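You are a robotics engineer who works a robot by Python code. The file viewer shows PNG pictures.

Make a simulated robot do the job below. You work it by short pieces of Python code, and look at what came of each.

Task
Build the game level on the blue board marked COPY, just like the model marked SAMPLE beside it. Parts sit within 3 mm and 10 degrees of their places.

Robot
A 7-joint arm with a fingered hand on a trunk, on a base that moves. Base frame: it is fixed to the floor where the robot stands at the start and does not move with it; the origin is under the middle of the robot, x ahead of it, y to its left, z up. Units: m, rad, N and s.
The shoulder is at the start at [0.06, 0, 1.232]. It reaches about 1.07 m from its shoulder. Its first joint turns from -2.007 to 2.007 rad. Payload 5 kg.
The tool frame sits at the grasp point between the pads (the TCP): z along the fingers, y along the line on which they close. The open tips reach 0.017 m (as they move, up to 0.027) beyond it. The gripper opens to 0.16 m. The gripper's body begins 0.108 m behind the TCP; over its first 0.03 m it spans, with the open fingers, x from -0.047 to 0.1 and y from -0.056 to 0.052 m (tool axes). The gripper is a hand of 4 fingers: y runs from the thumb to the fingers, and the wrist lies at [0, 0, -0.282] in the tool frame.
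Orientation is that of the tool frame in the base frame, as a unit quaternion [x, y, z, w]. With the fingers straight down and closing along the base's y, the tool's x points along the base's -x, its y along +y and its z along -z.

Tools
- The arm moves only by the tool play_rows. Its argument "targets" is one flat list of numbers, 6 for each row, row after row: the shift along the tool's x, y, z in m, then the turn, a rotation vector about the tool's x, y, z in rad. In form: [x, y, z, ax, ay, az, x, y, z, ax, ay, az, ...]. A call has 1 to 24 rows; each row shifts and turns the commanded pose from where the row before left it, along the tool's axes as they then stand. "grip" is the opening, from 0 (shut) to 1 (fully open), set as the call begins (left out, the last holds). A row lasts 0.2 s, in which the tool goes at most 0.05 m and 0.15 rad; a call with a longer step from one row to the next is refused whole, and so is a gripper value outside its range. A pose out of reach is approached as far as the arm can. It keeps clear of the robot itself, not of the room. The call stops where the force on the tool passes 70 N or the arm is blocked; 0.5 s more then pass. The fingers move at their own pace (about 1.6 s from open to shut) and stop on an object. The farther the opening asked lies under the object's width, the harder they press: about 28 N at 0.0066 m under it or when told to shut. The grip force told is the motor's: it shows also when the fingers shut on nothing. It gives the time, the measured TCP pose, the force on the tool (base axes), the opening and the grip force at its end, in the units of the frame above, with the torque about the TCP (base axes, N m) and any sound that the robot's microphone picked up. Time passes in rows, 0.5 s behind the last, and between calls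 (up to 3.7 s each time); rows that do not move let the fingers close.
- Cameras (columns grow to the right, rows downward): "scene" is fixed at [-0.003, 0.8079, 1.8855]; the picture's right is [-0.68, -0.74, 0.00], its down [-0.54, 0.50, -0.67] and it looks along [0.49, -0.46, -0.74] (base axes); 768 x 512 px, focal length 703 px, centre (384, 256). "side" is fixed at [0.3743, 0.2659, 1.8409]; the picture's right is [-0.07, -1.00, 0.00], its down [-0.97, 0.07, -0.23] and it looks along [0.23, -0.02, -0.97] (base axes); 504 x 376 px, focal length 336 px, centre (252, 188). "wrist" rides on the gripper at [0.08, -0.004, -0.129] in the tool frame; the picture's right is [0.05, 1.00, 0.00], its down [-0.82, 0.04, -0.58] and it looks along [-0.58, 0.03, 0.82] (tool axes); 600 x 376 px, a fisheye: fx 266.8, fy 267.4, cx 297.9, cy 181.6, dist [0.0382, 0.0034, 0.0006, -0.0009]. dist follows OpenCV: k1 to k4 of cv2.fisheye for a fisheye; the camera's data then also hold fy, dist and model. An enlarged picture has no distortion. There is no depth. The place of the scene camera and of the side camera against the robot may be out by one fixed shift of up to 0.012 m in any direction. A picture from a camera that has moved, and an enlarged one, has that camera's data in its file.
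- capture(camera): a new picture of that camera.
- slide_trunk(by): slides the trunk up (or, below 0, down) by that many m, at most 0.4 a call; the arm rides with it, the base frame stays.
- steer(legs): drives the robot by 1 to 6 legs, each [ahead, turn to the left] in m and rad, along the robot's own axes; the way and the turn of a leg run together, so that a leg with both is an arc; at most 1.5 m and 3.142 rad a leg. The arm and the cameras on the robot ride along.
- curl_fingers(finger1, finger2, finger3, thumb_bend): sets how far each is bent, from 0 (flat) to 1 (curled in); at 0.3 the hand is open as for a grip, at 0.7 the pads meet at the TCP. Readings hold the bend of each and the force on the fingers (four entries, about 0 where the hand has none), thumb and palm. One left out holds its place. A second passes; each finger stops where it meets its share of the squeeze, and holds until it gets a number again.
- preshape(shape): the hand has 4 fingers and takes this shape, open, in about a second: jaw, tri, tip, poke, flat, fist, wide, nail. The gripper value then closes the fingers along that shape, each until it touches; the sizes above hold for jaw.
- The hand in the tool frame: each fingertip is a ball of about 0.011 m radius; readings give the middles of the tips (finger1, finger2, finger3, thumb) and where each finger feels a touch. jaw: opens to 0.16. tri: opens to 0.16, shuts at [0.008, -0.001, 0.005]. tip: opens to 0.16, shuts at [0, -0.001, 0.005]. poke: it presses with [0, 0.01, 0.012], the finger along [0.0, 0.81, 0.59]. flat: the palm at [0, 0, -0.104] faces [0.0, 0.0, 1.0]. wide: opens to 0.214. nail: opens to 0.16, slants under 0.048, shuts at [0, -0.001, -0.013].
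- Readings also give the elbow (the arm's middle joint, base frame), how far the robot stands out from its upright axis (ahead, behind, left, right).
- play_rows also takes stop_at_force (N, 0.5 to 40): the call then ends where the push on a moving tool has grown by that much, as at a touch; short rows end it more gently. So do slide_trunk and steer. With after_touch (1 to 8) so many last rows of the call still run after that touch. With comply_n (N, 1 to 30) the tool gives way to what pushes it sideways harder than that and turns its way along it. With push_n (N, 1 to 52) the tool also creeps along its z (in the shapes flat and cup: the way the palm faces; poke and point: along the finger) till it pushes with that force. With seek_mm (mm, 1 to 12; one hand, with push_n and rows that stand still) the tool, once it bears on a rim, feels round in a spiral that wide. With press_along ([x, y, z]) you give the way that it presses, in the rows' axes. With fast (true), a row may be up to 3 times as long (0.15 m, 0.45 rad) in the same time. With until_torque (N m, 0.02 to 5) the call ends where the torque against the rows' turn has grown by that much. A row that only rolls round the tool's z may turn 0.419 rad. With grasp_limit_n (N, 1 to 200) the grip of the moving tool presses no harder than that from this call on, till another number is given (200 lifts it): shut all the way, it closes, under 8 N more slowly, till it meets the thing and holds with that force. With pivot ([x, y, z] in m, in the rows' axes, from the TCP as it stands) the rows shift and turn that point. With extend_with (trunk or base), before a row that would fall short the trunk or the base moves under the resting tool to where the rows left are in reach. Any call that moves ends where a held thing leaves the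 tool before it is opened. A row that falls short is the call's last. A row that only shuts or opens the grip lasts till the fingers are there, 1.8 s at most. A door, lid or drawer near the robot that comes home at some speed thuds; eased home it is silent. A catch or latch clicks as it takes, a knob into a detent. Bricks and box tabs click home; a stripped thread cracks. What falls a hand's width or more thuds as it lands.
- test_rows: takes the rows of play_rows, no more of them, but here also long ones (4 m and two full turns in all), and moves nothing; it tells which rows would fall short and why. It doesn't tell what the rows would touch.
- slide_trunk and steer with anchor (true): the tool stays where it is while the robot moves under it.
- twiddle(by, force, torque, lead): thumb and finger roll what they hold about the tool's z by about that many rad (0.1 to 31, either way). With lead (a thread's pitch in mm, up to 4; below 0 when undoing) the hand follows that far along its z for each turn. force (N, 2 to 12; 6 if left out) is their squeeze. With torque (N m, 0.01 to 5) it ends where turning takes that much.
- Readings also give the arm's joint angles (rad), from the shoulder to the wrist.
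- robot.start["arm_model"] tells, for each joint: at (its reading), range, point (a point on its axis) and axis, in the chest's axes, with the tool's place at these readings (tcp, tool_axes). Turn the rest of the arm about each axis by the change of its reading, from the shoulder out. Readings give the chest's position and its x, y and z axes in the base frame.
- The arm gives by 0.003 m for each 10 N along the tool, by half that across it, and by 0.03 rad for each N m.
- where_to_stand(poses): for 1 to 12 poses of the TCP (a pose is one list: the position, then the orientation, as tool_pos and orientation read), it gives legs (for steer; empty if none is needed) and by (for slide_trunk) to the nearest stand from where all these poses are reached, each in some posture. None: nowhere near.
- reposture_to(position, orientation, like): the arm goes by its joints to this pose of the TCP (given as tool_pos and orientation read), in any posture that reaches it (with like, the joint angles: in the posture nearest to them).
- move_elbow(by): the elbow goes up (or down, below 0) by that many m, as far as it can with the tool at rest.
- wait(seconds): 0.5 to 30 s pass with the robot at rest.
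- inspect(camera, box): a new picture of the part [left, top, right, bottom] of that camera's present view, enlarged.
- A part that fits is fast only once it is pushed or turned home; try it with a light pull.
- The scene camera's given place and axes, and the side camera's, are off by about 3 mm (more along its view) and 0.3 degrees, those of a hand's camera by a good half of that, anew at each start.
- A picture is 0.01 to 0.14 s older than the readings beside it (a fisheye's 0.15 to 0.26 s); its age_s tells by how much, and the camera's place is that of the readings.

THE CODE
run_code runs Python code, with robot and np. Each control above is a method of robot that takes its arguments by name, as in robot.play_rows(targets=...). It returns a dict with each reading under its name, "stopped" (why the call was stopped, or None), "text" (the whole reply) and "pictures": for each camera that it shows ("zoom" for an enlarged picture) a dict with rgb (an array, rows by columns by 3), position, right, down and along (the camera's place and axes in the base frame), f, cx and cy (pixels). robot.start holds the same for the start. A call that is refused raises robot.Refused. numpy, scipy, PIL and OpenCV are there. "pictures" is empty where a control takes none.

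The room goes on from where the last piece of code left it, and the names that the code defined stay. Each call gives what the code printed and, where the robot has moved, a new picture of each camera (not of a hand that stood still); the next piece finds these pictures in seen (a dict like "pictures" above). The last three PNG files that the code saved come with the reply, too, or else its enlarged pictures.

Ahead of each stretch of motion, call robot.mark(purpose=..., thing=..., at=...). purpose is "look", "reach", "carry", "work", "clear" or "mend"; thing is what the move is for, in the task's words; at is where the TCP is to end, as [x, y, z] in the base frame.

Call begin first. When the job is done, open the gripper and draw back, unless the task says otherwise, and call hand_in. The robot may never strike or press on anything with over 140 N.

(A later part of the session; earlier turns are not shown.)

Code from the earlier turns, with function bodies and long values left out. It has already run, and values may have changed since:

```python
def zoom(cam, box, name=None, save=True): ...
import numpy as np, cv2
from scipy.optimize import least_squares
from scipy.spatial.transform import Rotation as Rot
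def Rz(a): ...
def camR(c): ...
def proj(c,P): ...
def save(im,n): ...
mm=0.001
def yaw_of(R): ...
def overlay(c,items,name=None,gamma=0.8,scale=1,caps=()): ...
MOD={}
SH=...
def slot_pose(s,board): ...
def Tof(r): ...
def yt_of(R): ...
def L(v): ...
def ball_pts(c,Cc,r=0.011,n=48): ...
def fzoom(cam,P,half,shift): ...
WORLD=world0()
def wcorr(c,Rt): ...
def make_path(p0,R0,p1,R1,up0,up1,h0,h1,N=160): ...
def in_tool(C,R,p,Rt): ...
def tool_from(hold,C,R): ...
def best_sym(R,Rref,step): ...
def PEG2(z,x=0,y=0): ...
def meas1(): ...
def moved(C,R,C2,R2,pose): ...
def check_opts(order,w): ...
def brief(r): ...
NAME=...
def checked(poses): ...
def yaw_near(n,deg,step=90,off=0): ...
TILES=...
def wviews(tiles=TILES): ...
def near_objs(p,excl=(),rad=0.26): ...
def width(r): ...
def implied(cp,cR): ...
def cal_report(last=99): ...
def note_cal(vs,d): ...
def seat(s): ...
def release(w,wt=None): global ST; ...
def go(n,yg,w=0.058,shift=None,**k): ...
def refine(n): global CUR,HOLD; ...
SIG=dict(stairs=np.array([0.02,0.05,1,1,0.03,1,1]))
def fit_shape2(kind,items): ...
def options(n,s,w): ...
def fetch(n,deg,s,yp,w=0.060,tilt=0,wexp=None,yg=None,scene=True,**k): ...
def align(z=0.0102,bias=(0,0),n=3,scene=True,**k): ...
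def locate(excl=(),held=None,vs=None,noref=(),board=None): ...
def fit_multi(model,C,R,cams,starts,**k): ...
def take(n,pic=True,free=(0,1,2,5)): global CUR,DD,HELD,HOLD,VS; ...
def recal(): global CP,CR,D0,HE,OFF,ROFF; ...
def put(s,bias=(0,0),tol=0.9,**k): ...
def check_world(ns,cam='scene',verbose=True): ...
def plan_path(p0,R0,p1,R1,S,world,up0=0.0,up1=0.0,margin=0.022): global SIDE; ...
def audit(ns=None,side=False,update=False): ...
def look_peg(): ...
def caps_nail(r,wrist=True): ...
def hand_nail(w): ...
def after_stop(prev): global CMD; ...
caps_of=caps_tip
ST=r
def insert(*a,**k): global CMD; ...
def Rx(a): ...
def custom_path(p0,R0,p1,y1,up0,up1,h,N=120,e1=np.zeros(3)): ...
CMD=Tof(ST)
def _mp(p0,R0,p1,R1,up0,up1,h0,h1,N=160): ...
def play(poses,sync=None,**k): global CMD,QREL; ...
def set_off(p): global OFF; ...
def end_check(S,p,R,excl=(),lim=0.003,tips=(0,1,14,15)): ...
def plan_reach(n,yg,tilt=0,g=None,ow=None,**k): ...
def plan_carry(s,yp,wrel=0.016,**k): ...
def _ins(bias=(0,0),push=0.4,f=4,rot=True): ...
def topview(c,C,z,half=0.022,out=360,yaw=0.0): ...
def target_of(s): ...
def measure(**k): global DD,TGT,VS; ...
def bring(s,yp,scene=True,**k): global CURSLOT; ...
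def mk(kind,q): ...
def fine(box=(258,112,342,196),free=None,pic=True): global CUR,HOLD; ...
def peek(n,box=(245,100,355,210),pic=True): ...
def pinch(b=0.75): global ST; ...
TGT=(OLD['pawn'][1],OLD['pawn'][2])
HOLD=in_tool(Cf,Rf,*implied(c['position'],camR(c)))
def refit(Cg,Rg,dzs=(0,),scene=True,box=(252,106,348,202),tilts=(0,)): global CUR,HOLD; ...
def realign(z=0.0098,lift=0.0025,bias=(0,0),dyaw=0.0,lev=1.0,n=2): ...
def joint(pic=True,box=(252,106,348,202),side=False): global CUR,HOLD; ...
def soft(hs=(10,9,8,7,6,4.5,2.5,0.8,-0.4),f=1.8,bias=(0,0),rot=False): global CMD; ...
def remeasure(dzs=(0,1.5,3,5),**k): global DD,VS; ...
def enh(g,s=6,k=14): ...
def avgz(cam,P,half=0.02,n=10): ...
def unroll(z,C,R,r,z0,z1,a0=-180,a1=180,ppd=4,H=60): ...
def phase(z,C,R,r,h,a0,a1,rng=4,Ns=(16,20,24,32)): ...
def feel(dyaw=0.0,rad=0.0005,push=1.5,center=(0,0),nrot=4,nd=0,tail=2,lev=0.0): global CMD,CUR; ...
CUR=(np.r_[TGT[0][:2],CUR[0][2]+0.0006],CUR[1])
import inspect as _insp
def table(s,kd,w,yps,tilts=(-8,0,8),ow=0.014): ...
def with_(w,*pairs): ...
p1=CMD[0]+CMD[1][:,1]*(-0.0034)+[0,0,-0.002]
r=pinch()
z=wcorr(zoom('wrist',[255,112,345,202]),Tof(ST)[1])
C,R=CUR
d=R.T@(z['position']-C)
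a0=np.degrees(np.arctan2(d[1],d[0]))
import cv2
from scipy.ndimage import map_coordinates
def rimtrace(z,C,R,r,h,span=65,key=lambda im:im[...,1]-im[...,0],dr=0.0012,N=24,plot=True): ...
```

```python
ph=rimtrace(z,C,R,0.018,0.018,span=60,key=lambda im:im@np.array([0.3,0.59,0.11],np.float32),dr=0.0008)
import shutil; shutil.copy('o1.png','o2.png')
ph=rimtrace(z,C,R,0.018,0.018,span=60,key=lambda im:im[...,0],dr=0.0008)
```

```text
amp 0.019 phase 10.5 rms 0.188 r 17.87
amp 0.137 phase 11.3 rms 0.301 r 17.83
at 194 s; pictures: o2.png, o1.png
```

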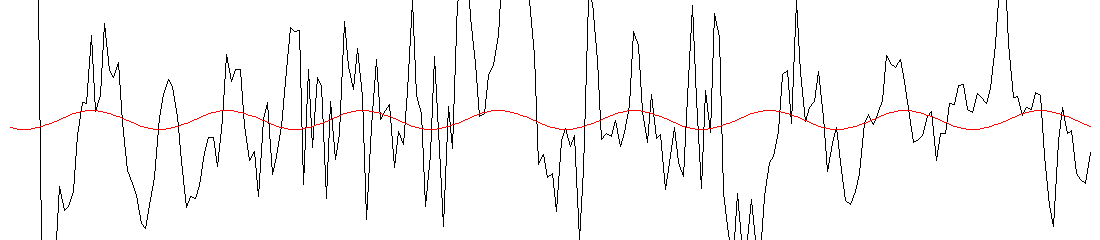

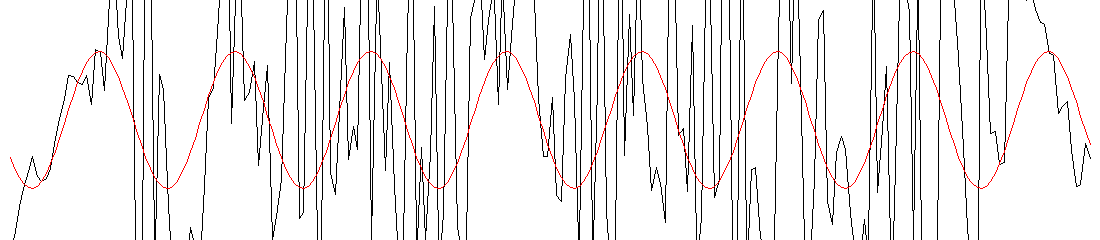

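```python
def px_angles(z,C,R,h,pts,scale=1.0):
    o=[]
    for u,v in pts:
        d=np.array(z['along'])+np.array(z['right'])*(u/scale-z['cx'])/z['f']+np.array(z['down'])*(v/scale-z['cy'])/z['f']
        c=R.T@(z['position']-C); d=R.T@d; P=c+d*(h-c[2])/d[2]; o.append((np.degrees(np.arctan2(P[1],P[0])),np.hypot(*P[:2])*1000))
    o=np.array(o); ph=np.degrees(np.angle(np.exp(1j*np.radians(o[:,0]*24)).mean()))/24%15
    print(o.round(1).tolist(),(o[:,0]%15).round(1),'phase %.1f'%ph); return ph
print(z['rgb'].shape)
ph=px_angles(z,C,R,0.018,[(218,275),(268,222),(335,185),(413,165),(490,165),(565,182),(628,212),(680,258),(715,320)],1.5)
yh=np.degrees(yt_of(Tof(ST)[1])[0]); print('hand',yh,'place yaws',[(round(yh+(-54-ph)+15*k,1)) for k in range(2,11)])
```

```text
(600, 600, 3)
[[59.7, 20.0], [47.0, 20.7], [34.4, 21.1], [21.8, 21.3], [9.9, 21.2], [-2.3, 21.0], [-13.7, 20.7], [-25.8, 20.1], [-39.2, 19.1]] [14.7  2.   4.4  6.8  9.9 12.7  1.3  4.2  5.8] phase 3.4
hand -78.06547667160676 place yaws [np.float64(-105.4), np.float64(-90.4), np.float64(-75.4), np.float64(-60.4), np.float64(-45.4), np.float64(-30.4), np.float64(-15.4), np.float64(-0.4), np.float64(14.6)]
at 194 s; pictures: none, as the robot has not moved
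```

```python
ph=px_angles(z,C,R,0.01076,[(218,275),(268,222),(335,185),(413,165),(490,165),(565,182),(628,212),(680,258),(715,320)],1.5)
print(phase(z,C,R,0.01795,0.01076,a0-62,a0+62,rng=5))
ph2=rimtrace(z,C,R,0.018,0.01076,span=60,key=lambda im:im[...,0],dr=0.0008)
print('hand',yh,'place yaws',[(round(float(yh+(-54-ph)+15*k),1)) for k in range(2,11)])
```

```text
[[69.3, 18.1], [54.0, 18.2], [38.7, 18.1], [23.1, 18.1], [8.3, 18.0], [-6.8, 18.0], [-20.7, 18.2], [-35.2, 18.2], [-50.9, 18.0]] [9.3 9.  8.7 8.1 8.3 8.2 9.3 9.8 9.1] phase 8.9
[(16, 0.018, 3.8), (20, 0.02, 17.9), (24, 0.069, 9.1), (32, 0.007, 9.9)]
amp 0.059 phase 9.0 rms 0.025 r 18.05
hand -78.06547667160676 place yaws [-110.9, -95.9, -80.9, -65.9, -50.9, -35.9, -20.9, -5.9, 9.1]
at 194 s; pictures: o1.png
```

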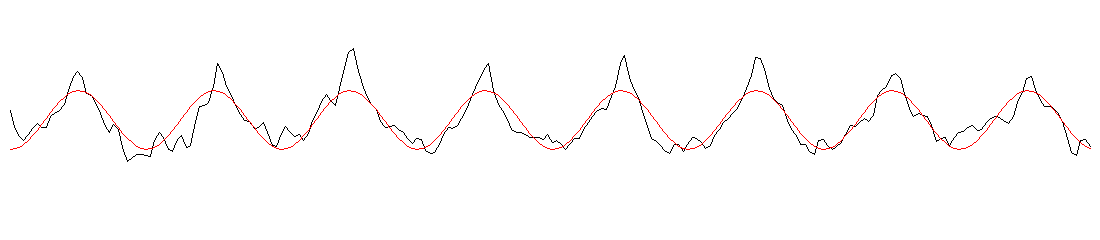

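```python
def set_phase(ph):
    "turn the held round part's frame so that x points at a facet corner"
    global HOLD,CUR
    HOLD=(HOLD[0],HOLD[1]@Rz(np.radians(ph))); CUR=(CUR[0],CUR[1]@Rz(np.radians(ph)))
set_phase(9.0)
table('t13','tree',WORLD,[-96,-81,-21,-6],ow=0.004)
bring('t13',-81)
joint()
print(np.degrees(yt_of(Tof(ST)[1])[0]),np.degrees(yaw_of(CUR[1])))
```

```text
-96.0 ['  2.0 k23_   0.405', '  3.7 k23_   0.381', '  5.3 k23_   0.362'] q -150
 -81.0 ['  9.0 k22_   0.412', ' 10.6 g13_   0.381', ' 10.6 g13_   0.355'] q -134
 -21.0 ['  8.7 k23_   0.418', ' 10.2 g13_   0.381', ' 10.2 g13_   0.348'] q -67
  -6.0 [' -0.8 k23_   0.414', '  0.6 k23_   0.381', '  2.0 k23_   0.352'] q -51
carry t13 yaw -81.0 h (0.02, 0.07, 0) rows 15 zmax 0.857 seat clearance (np.float64(0.00808456409336104), 'g13_', np.int64(0))
  end (np.float64(0.007279599923998655), 'k22_', np.int64(16))
  raw err mm [0.4 0.9 1.4] mrad [ 0.2 -4.1  1.1]
t 197.3 [0.5127, 0.2713, 0.8332] err mm [0.2 0.5 0.8] mrad [ 0.1 -2.4  0.7] w 0.1419 F [-0.11, 0.11, -0.19] bend [0.0, 0.61, 0.0, 0.65] ff [0.0, 4.3, 0.0, 0.0, 4.3, 0.0] q [-1.105, 0.721, -0.251, 2.337, 0.944, 0.223, 1.279]  
cam [-0.1 -0.3  0.8  1.2  0.4 -0.1] 707 891 0.109
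 support g13_ [-0.05  0.08  0.  ] 1 {'n': [62], 'med': 0.028, 'inl': 64}
slip [ 0.6  0.6 -0. ] [-29.  -9.   0.] hold [ 0.3  2.4 23.9]
WRIST uvz [ 0.36  1.24 13.64] rot [-16.8 -22.4   0.5] {'n': [45], 'med': 0.058, 'inl': 43, 'sc': np.float64(36.7)}
SCENE uvz [-0.33  0.46 13.64] {'n': [48], 'med': 0.093, 'inl': 53}
yaw  -81 [0.513 0.272 0.834] vs cmd [0.1 0.9 1.8] [ 1.7 -2.6 -0. ] vs meas [-0.1  0.4  0.9] [ 1.5 -0.2 -0.7]
  scene [-0.   -0.03  0.04] 68 75
JOINT uvz [ 0.27  0.81 12.79] rot [-11.1 -25.3   0.4] {'n': [47, 51], 'med': 0.095, 'inl': 86, 'sc': np.float64(61.2)} [np.float64(60.6), np.float64(61.2), np.float64(57.1), np.float64(60.5), np.float64(44.4)] hold [-0.1  2.5 24.7]
-80.93854729651763 6.096171346279132
at 197 s; pictures: scene, wrist, side, o1.png
```

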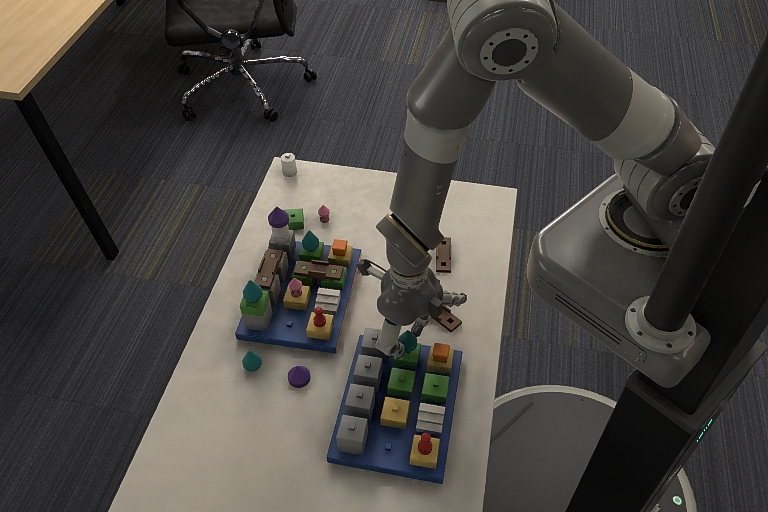

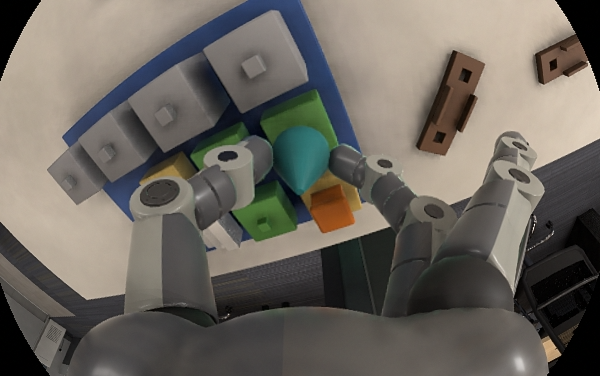

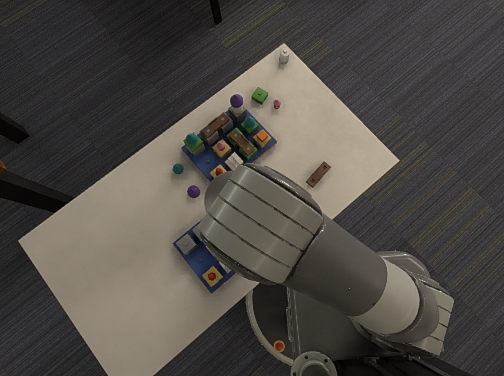

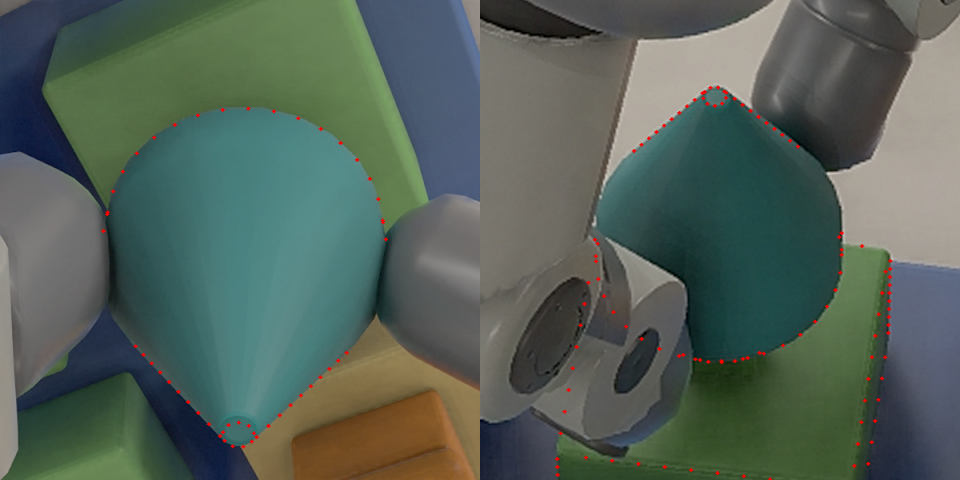

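```python
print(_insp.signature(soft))
robot.mark(purpose='carry',thing=NAME['tree'],at=L(tool_from(HOLD,*TGT)[0]))
r=soft(hs=(10.2,9.2,8.4,7.7,7.0,6.2,5,3.5,2,0.6,-0.4),f=1.5)
remeasure(dzs=(0,1.5,-1.5))
```

```text
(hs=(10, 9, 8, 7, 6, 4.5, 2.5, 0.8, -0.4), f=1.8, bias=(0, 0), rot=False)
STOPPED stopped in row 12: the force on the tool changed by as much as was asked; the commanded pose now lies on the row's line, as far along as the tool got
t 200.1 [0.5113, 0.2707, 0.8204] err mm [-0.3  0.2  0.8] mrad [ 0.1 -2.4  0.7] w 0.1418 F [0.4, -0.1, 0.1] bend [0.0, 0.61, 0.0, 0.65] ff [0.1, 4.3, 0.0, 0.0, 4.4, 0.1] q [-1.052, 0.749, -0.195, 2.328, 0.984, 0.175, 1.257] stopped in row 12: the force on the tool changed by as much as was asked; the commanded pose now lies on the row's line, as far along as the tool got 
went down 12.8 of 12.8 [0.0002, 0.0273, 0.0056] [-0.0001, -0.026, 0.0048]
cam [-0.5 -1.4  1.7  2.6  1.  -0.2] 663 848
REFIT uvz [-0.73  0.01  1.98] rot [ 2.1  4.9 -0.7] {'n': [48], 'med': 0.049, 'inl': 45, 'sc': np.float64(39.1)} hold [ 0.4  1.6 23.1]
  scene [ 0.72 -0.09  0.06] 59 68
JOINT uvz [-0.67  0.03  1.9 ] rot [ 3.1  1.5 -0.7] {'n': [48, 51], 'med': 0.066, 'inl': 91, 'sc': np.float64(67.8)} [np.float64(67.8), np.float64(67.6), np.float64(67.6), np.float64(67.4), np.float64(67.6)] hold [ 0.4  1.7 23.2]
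at 200 s; pictures: scene, wrist, side, o1.png
```

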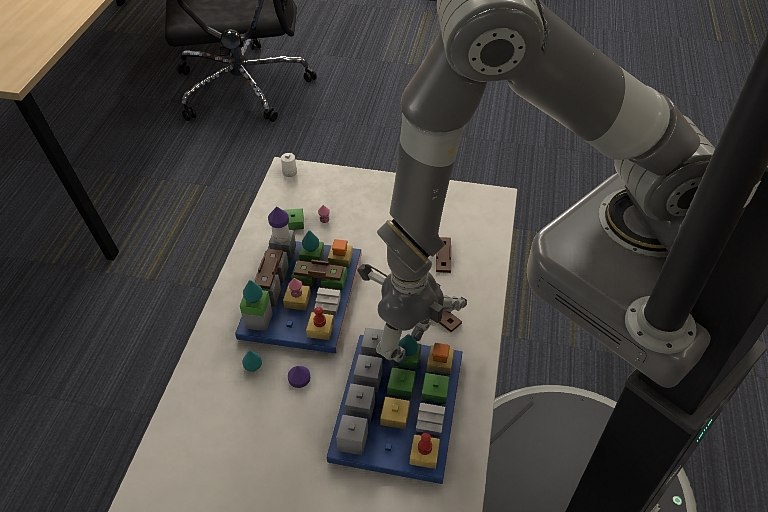

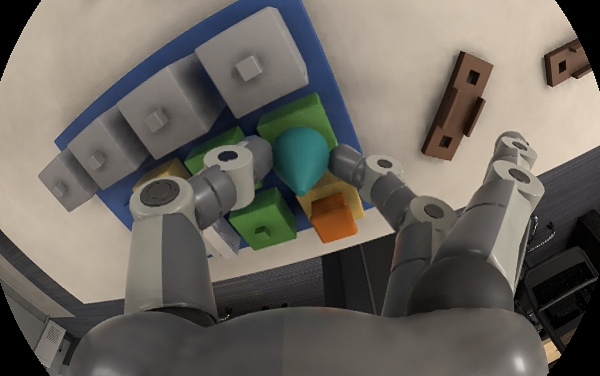

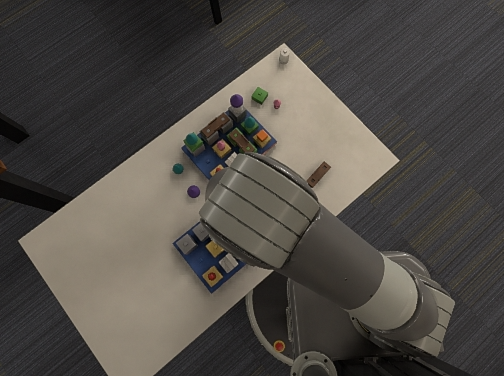

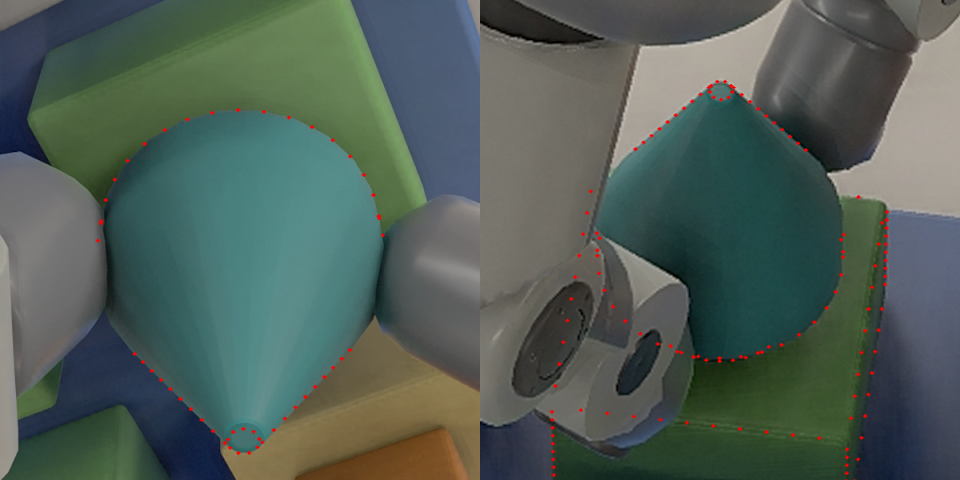

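```python
r=soft(hs=(1.0,0.2,-0.6),f=3,bias=(-0.3,0))
remeasure(dzs=(0,1.5,-1.5))
```

```text
STOPPED stopped in row 4: the force on the tool changed by as much as was asked; the commanded pose now lies on the row's line, as far along as the tool got
t 201.5 [0.5114, 0.2708, 0.8202] err mm [-0.4  0.6  0.8] mrad [ 0.1 -2.4  0.7] w 0.1418 F [0.6, 0.1, 1.1] bend [0.0, 0.62, 0.0, 0.65] ff [0.0, 4.8, 0.1, 0.0, 4.4, 0.0] q [-1.049, 0.75, -0.19, 2.327, 0.986, 0.171, 1.255] stopped in row 4: the force on the tool changed by as much as was asked; the commanded pose now lies on the row's line, as far along as the tool got 
went down 0.2 of 1.9 [0.0002, 0.0273, 0.0056] [-0.0001, -0.026, 0.0048]
starts [(629, 849), (629, 853), (487, 742), (354, 588), (628, 848)]
cam [ 0.8 -1.4  0.4  1.7  0.5 -1.3] 629 849
REFIT uvz [-0.72 -0.08  1.59] rot [-8.6  6.1 -0.8] {'n': [45], 'med': 0.044, 'inl': 44, 'sc': np.float64(38.7)} hold [ 0.2  1.7 22.7]
  scene [ 0.74 -0.09  0.05] 61 68
JOINT uvz [-0.64 -0.13  1.23] rot [-3.7 -0.4 -0.8] {'n': [46, 50], 'med': 0.07, 'inl': 87, 'sc': np.float64(66.7)} [np.float64(66.7), np.float64(66.4), np.float64(66.7), np.float64(66.2), np.float64(66.5)] hold [ 0.2  1.8 23.1]
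at 201 s; pictures: scene, wrist, side, o1.png
```

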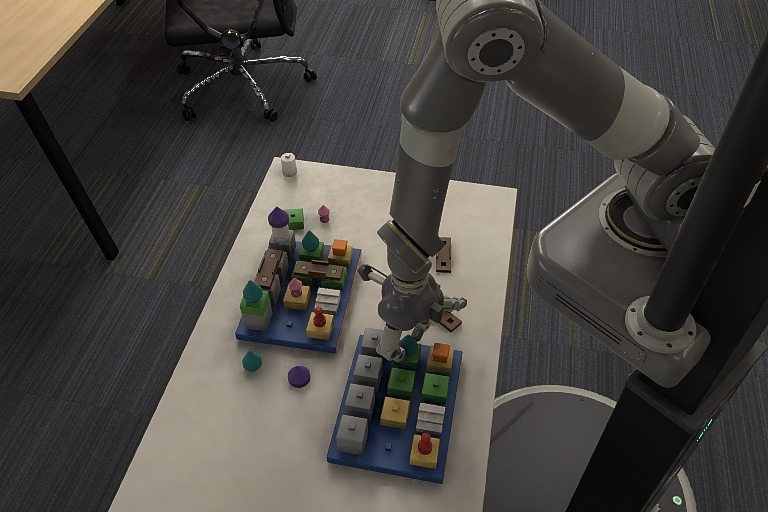

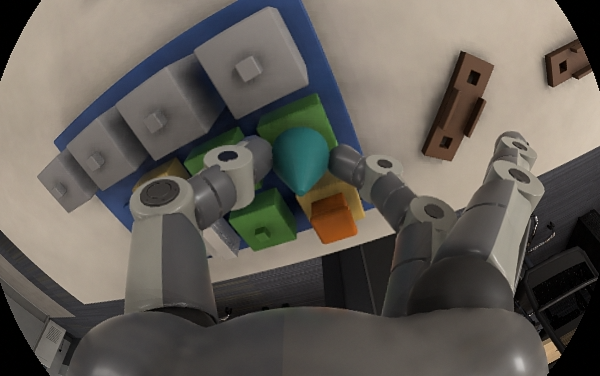

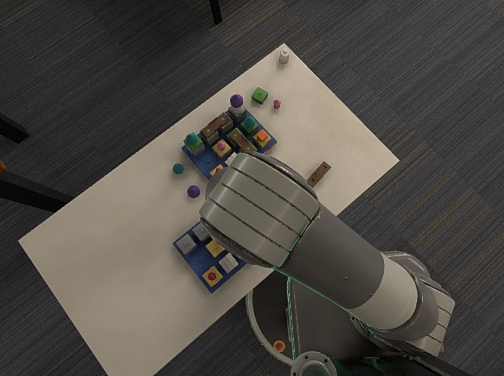

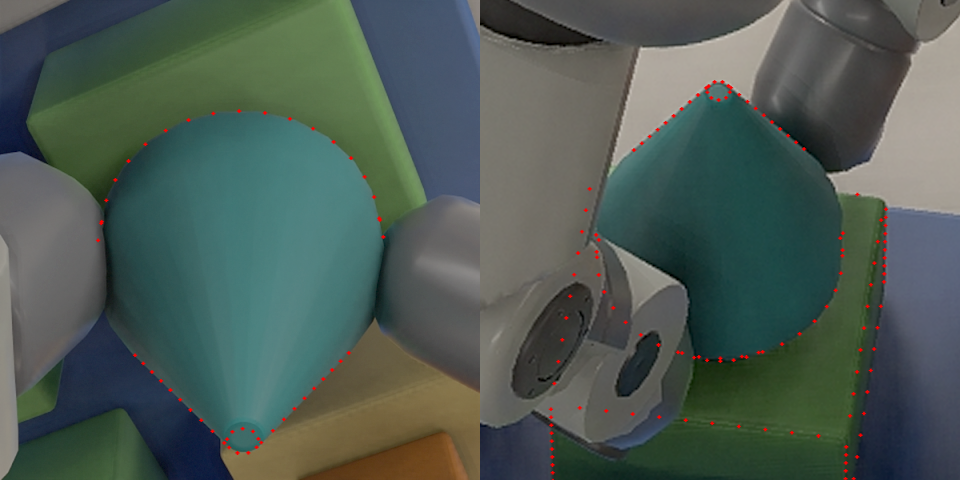

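```python
seat('t13')
poses,pg=go('b2',yaw_near('b2',-88),w=0.052,g=(0.032,0.0153),up0=0.035)
release(0.052)
robot.mark(purpose='reach',thing=NAME['bridge'],at=L(pg))
r=play(poses+[poses[-1]],test=False); brief(r); print(r.get('touch'))
q=peek('b2',box=(215,60,385,250))
_=audit(['t13_','g13_'])
```

```text
reach b2 h (0.04, 0.04, -0.05) rows 9 zmax 0.867 end clearance (np.float64(0.028095569329894723), 'b1')
open [0.0003, 0.0375, 0.0058] [0.0, -0.0401, 0.0037] [0.0, 0.0, 0.1, 0.0, 0.1, 0.0]
  raw err mm [-0.6  0.1 -1.3] mrad [-3.9 -4.1 -1.7]
t 205.1 [0.5548, 0.1379, 0.7696] err mm [-0.3  0.  -0.8] mrad [-2.4 -2.4 -1. ] w 0.1559 F [-0.4, -0.7, 0.8] bend [0.0, 0.56, 0.0, 0.56] ff [0.0, 0.0, 0.0, 0.0, 0.1, 0.0] q [-0.215, 0.902, 0.232, 2.396, 0.986, -0.272, 1.066]  
None
seen [-0.7  2.2 -2.6] {'n': [157], 'med': 0.102, 'inl': 115, 'sc': np.float64(86.0)} grasp point in tool [-0.1 -1.   8.1]
t13_ stored [-0.7  0.2  0. ] seen [-0.5 -0.1  0. ] yaw -30.0 {'n': [61], 'med': 0.053, 'inl': 57}
g13_ stored [-0.1  0.4  0. ] seen [-0.6 -0.1  0. ] yaw -0.1 {'n': [80], 'med': 0.067, 'inl': 75}
at 205 s; pictures: scene, wrist, side, o1.png
```

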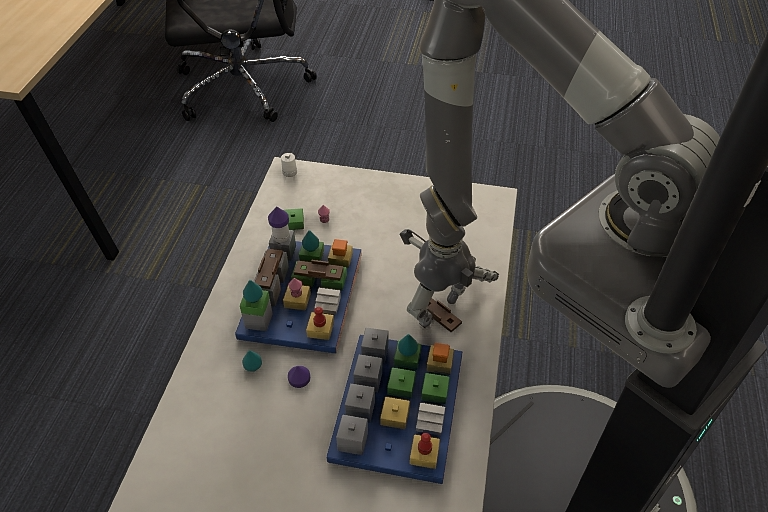

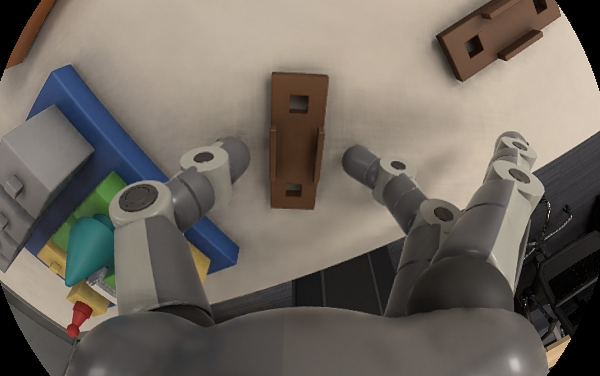

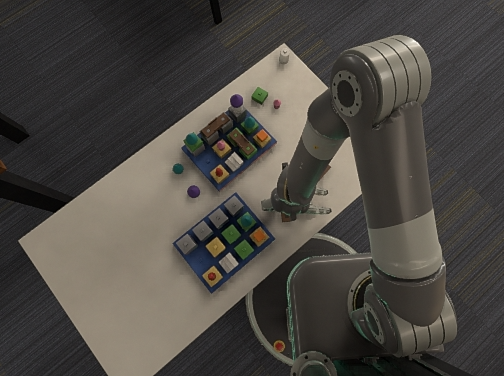

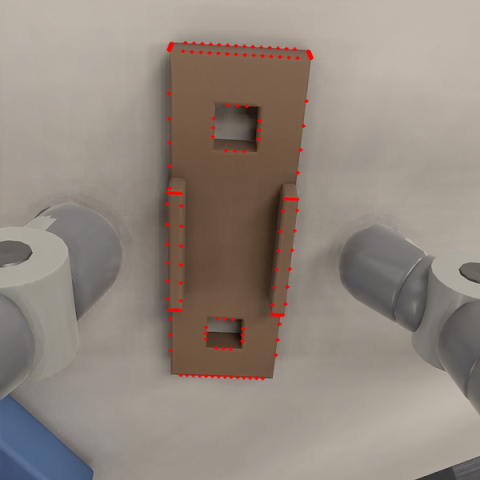

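```python
print(ST['fingertips'])
r=pinch()
info=take('b2')
shutil.copy('o1.png','o2.png')
old=list(SH['bridge']); print(TILES)
```

```text
[[0.03, 0.1257, -0.0172], [0.0003, 0.0375, 0.0058], [-0.03, 0.1269, -0.017], [-0.0006, -0.041, 0.0046]]
t 206.3 [0.5547, 0.1379, 0.77] err mm [-0.4  0.  -0.4] mrad [-2.4 -2.4 -1. ] w 0.1401 F [-0.01, -0.22, 0.12] bend [0.0, 0.62, 0.0, 0.64] ff [0.0, 3.8, 0.1, 0.0, 3.9, 0.1] q [-0.213, 0.901, 0.234, 2.396, 0.986, -0.272, 1.066]  
[0.0, 0.0271, 0.0057] [-0.0002, -0.024, 0.0042] [None, [0.0002, 0.0178, 0.0053], None, [0.0, -0.0141, 0.004]]
moved [-0.4 -1.  -0.3] [ 0.  0. -1.] {'n': [20, 69, 0, 0, 0, 22, 73], 'med': 0.142, 'inl': 135, 'sc': np.float64(88.3)} hold [ 0.2  2.3 21. ]
[[150, 0, 280, 130], [280, 0, 410, 130], [410, 0, 540, 130], [130, 110, 260, 240], [340, 110, 470, 240], [235, 190, 365, 320], [235, 90, 365, 220]]
at 206 s; pictures: scene, wrist, side, o1.png, o2.png
```

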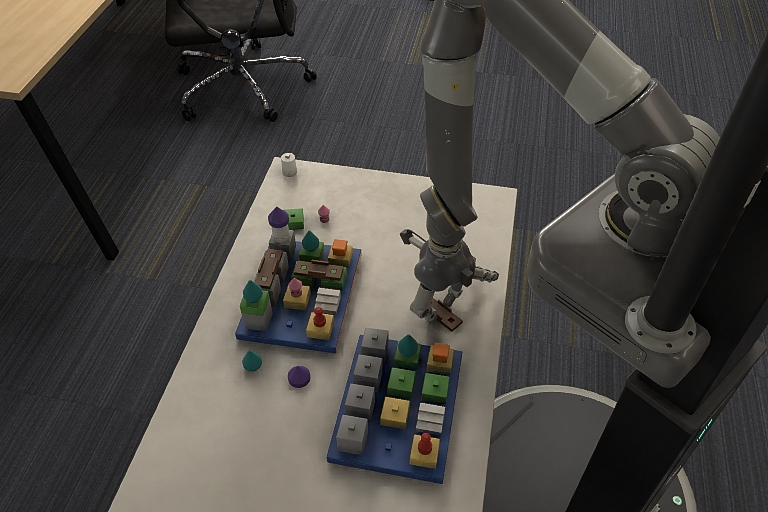

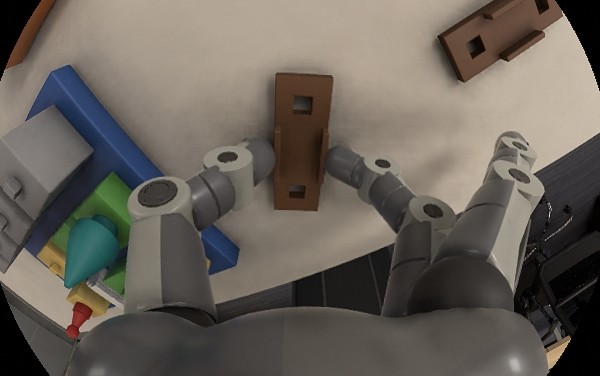

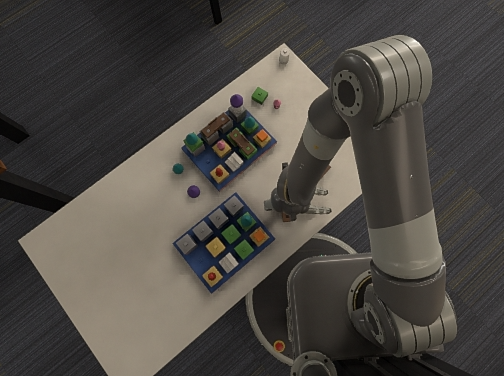

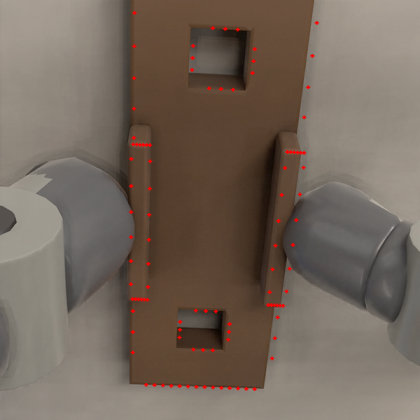

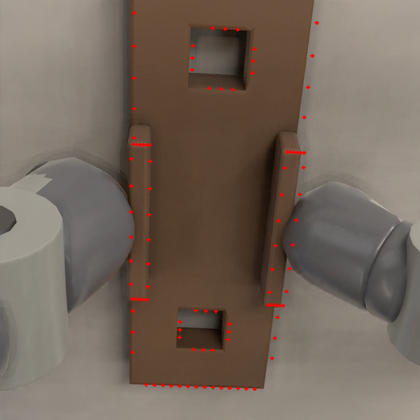

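```python
p,Rt=Tof(ST)
zb=[wcorr(zoom('wrist',b),Rt) for b in ([255,62,355,162],[248,122,348,222])]
caps=caps_of(ST); C0,R0=CUR
(C,R,info),sc=fit_multi(MOD['bridge'],C0,R0,zb,[Rt[:,1]*a*mm+np.array([0,0,b*mm]) for a in(0,-1,-2) for b in (0,-1.5,-3)],free=range(6),caps=caps,rngs=(1.5,1,0.6),minv=1.2)
print(((C-C0)*1000).round(1),(Rot.from_matrix(R@R0.T).as_rotvec()*1000).round(0),info,sc,C)
pi,Ri=implied(zb[-1]['position'],camR(zb[-1])); print((in_tool(C,R,pi,Ri)[0]*1000).round(1),(pi-p)*1000)
save(np.hstack([overlay(c,[(MOD['bridge'],C,R)],gamma=0.6,scale=1.2) for c in zb]),'o1.png')
```

```text
[-0.5  0.9 -1.2] [19. 17. -1.] {'n': [98, 74], 'med': 0.095, 'inl': 155, 'sc': np.float64(107.5)} [np.float64(99.3), np.float64(107.5), np.float64(107.5), np.float64(99.1), np.float64(104.1), np.float64(105.4), np.float64(92.5), np.float64(90.7), np.float64(78.9)] [0.5542 0.138  0.7495]
[-0.3  1.4 22.2] [-0.2517  1.5037  1.7153]
at 206 s; pictures: o1.png
```

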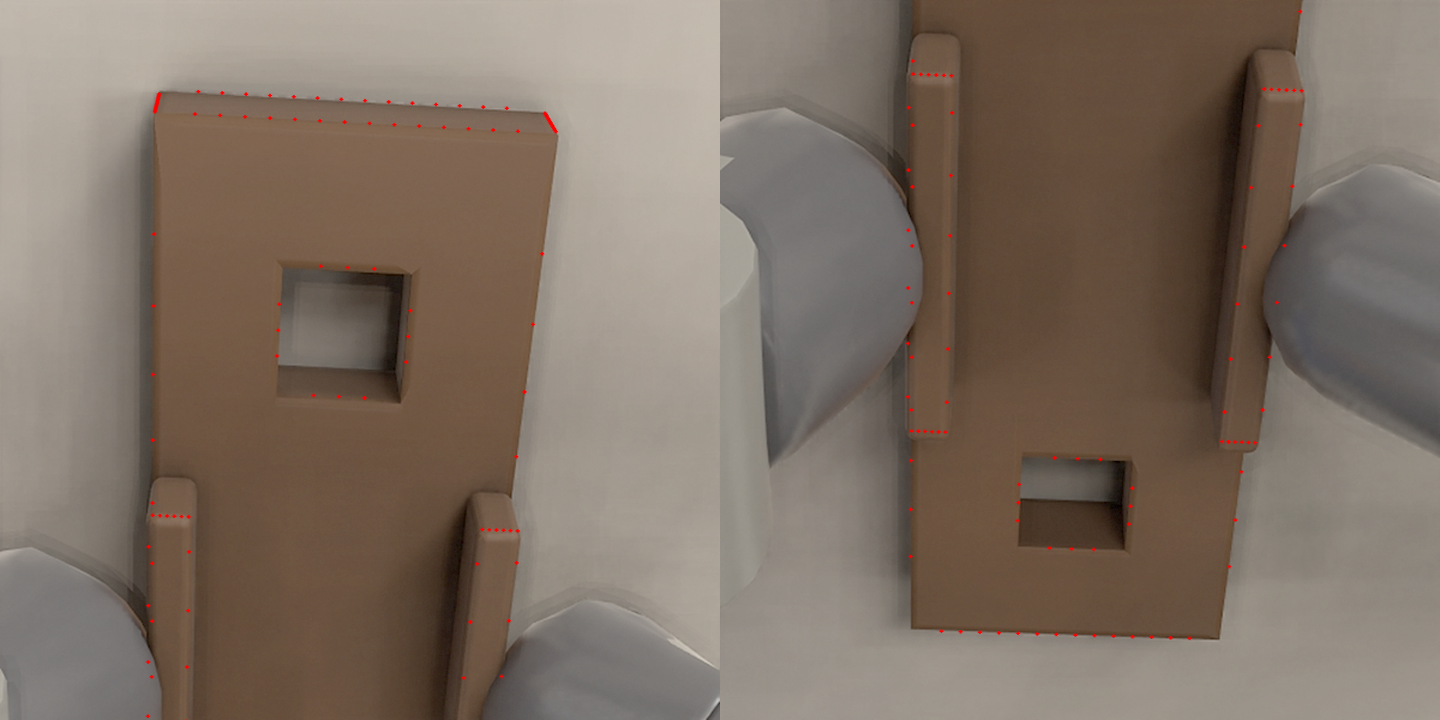

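```python
SIG['bridge']=np.array([0.7,0.5,0.7,0.5,0.7,0.3,1.0,0.3,0.01])
best=[]
for z0 in (0.7505,0.7495,0.7485,0.7475):
    al=C-zb[0]['position']; Cz=C+al*(z0-C[2])/al[2]
    q,it=fit_shape2('bridge',[[Cz,Rz(yaw_of(R)),zb,caps]])
    m=mk('bridge',q); (C2,R2,info),sc=fit_multi(m,it[0][0],it[0][1],zb,[np.zeros(3)],free=range(6),caps=caps,rngs=(0.8,0.5),minv=1.2)
    print(z0,C2.round(4),(Rot.from_matrix(R2@Rz(yaw_of(R2)).T).as_rotvec()*1000).round(0),info); best.append((info['sc'],q,C2,R2))
_,q,C2,R2=max(best,key=lambda t:t[0])
save(np.hstack([overlay(c,[(mk('bridge',q),C2,R2)],gamma=0.6,scale=1.2) for c in zb]),'o1.png')
```

```text
bridge [48.22 16.14  8.35 14.16 17.67  1.92 16.77  5.55 31.16] -> [48.62 16.12  7.4  13.81 17.72  2.11 16.69  5.49 31.17] 0.56994883494426
0.7505 [0.5541 0.138  0.7505] [18.  2. -0.] {'n': [97, 77], 'med': 0.051, 'inl': 168, 'sc': np.float64(137.5)}
bridge [48.22 16.14  8.35 14.16 17.67  1.92 16.77  5.55 31.16] -> [48.9  16.22  7.53 13.9  17.82  2.16 16.88  5.39 31.18] 0.5748225158950346
0.7495 [0.5536 0.1379 0.7495] [16.  2. -0.] {'n': [95, 77], 'med': 0.051, 'inl': 162, 'sc': np.float64(134.8)}
bridge [48.22 16.14  8.35 14.16 17.67  1.92 16.77  5.55 31.16] -> [49.31 16.34  7.37 14.01 17.97  2.19 16.77  5.13 31.16] 0.46400162917070875
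0.7485 [0.553  0.1379 0.7485] [17.  1. -0.] {'n': [97, 75], 'med': 0.051, 'inl': 155, 'sc': np.float64(129.8)}
bridge [48.22 16.14  8.35 14.16 17.67  1.92 16.77  5.55 31.16] -> [49.55 16.43  7.54 14.08 18.06  2.2  17.03  5.08 31.17] 0.5872947748044504
0.7475 [0.5525 0.1378 0.7475] [17.  3. -0.] {'n': [97, 75], 'med': 0.054, 'inl': 154, 'sc': np.float64(126.5)}
at 206 s; pictures: o1.png
```

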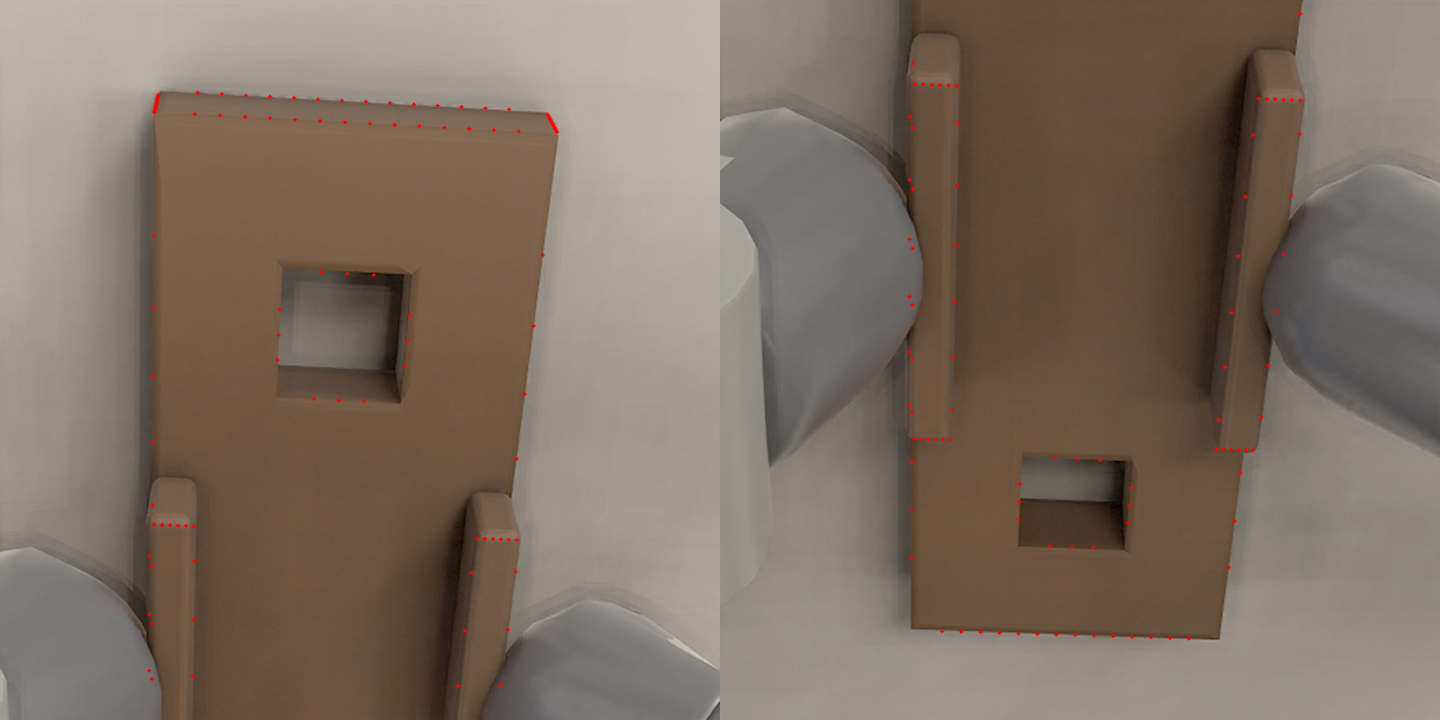

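```python
for z0 in (0.7515,):
    al=C-zb[0]['position']; Cz=C+al*(z0-C[2])/al[2]
    q,it=fit_shape2('bridge',[[Cz,Rz(yaw_of(R)),zb,caps]])
    m=mk('bridge',q); (C2,R2,info),sc=fit_multi(m,it[0][0],it[0][1],zb,[np.zeros(3)],free=range(6),caps=caps,rngs=(0.8,0.5),minv=1.2)
    print(z0,C2.round(4),(Rot.from_matrix(R2@Rz(yaw_of(R2)).T).as_rotvec()*1000).round(0),info); best.append((info['sc'],q,C2,R2))
_,q,C2,R2=max(best,key=lambda t:t[0])
SH['bridge']=list(q); MOD['bridge']=mk('bridge',q); WORLD['b1']=(MOD['bridge'],)+tuple(WORLD['b1'][1:])
CUR=(C2,R2); HOLD=in_tool(C2,R2,pi,Ri); print(HOLD[0])
bring('bb',36,up0=0.02)
```

```text
bridge [48.22 16.14  8.35 14.16 17.67  1.92 16.77  5.55 31.16] -> [48.41 16.03  7.09 13.93 17.62  2.16 16.32  5.49 31.16] 0.4505933622961571
0.7515 [0.5545 0.138  0.7514] [19.  2. -0.] {'n': [97, 74], 'med': 0.057, 'inl': 167, 'sc': np.float64(133.9)}
[-0.0004  0.0014  0.0212]
carry bb yaw 35.5 h (0.07, 0.07, -0.05) rows 21 zmax 0.884 seat clearance (np.float64(0.008612750484412495), 'k21_', np.int64(0))
  end (np.float64(0.013970088265928052), 'k21_', np.int64(0))
  raw err mm [0.8 1.  0.4] mrad [ 4.8  0.7 -5.5]
t 211.2 [0.5067, 0.3807, 0.8536] err mm [0.5 0.6 0.2] mrad [ 2.9  0.4 -3.3] w 0.1389 F [-0.14, -0.1, -0.69] bend [0.0, 0.61, 0.0, 0.66] ff [0.0, 4.4, 0.0, 0.0, 4.3, 0.0] q [-1.105, 0.71, -0.082, 2.128, 0.099, 0.332, 0.171]  
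starts [(577, 792), (580, 794), (582, 791), (579, 792), (581, 793)]
cam [0.2 0.1 2.2 0.2 3.1 0.9] 582 791 0.115
 support k21_ [-0.08  0.11  0.  ] 1 {'n': [26, 31, 0, 0, 0, 0, 7], 'med': 0.058, 'inl': 70}
 support k22_ [-0.01  0.02  0.  ] -2 {'n': [0, 0, 0, 0, 0, 2, 11], 'med': 0.02, 'inl': 18}
slip [-0.1  2.4  1.6] [-13.   2.   1.] hold [-0.5  3.8 22.8]
WRIST uvz [-1.34  4.08 12.09] rot [13.   5.7 -5.3] {'n': [19, 77, 0, 0, 0, 24, 93], 'med': 0.044, 'inl': 195, 'sc': np.float64(167.9)}
SCENE uvz [-1.47  4.14 12.09] {'n': [155], 'med': 0.103, 'inl': 126}
yaw   35 [0.506 0.382 0.856] vs cmd [0.1 2.1 2.2] [ 1.3  1.9 -3.9] vs meas [-0.4  1.5  2. ] [-1.5  1.5 -0.6]
at 211 s; pictures: scene, wrist, side, o1.png
```

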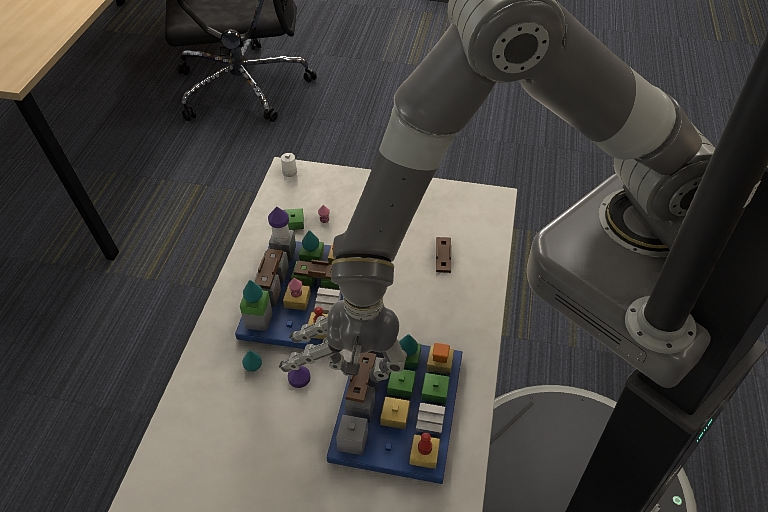

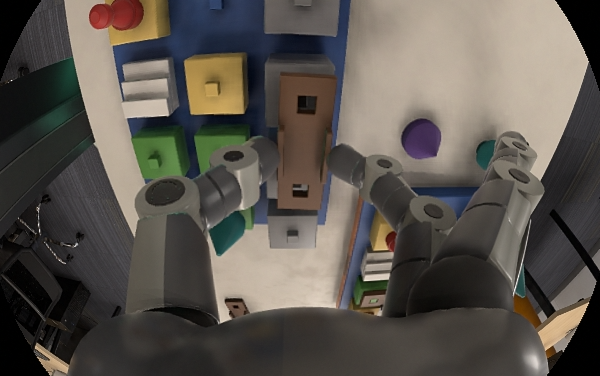

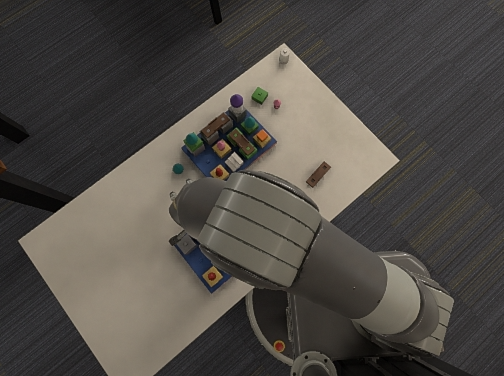

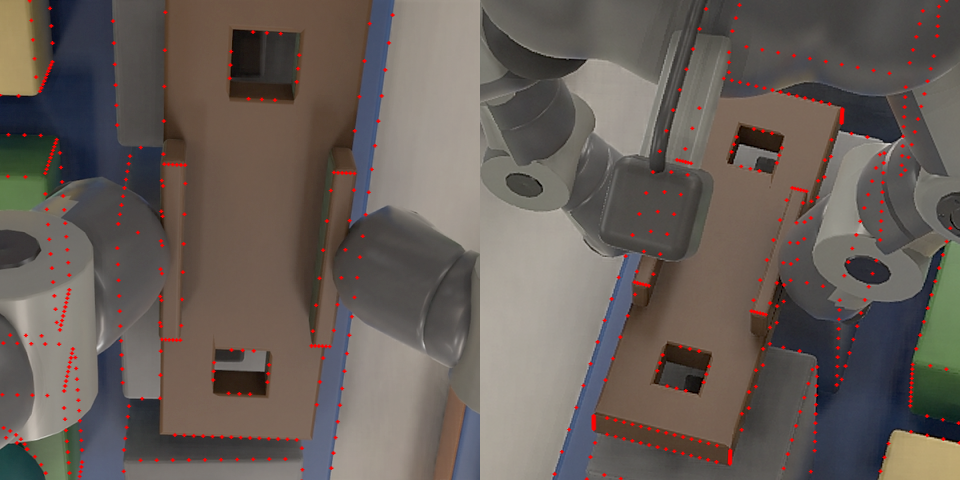

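```python
robot.mark(purpose='carry',thing=NAME['bridge'],at=L(tool_from(HOLD,*TGT)[0]))
align(z=0.0100,n=2)
for n in ('k21_','k22_'): print(n,((WORLD[n][1]-slot_pose(n[:-1],WORLD['CB'][1:])[0])@WORLD['CB'][2]*1000).round(2))
```

```text
t 212.3 [0.503, 0.3776, 0.853] err mm [-0.9  0.7  1.6] mrad [-1.  -3.   0.3] w 0.1389 F [-0.15, -0.1, -0.23] bend [0.0, 0.61, 0.0, 0.66] ff [0.0, 4.4, 0.0, 0.0, 4.3, 0.1] q [-1.117, 0.716, -0.089, 2.126, 0.089, 0.346, 0.171]  
starts [(623, 841), (624, 844), (376, 606), (624, 841), (636, 797)]
cam [ 1.2  0.9  1.9 -1.1  2.9 -0.6] 636 797 0.089
 support k21_ [0.02 0.02 0.  ] -2 {'n': [22, 56, 0, 0, 1, 0, 13], 'med': 0.035, 'inl': 95}
 support k22_ [ 0.05 -0.    0.  ] -3 {'n': [1, 1, 0, 0, 0, 3, 16], 'med': 0.03, 'inl': 27}
slip [-0.  -0.   0.1] [ 0. -1. -0.] hold [-0.5  3.8 22.9]
WRIST uvz [ 0.22 -0.58  9.7 ] rot [-0.1 -7.7  2.9] {'n': [19, 77, 0, 0, 0, 24, 95], 'med': 0.05, 'inl': 199, 'sc': np.float64(161.7)}
SCENE uvz [ 0.05 -0.75  9.7 ] {'n': [152], 'med': 0.117, 'inl': 121}
k21_ [0.05 0.5  0.  ]
k22_ [-0.13 -0.21  0.  ]
at 212 s; pictures: scene, wrist, side, o1.png
```

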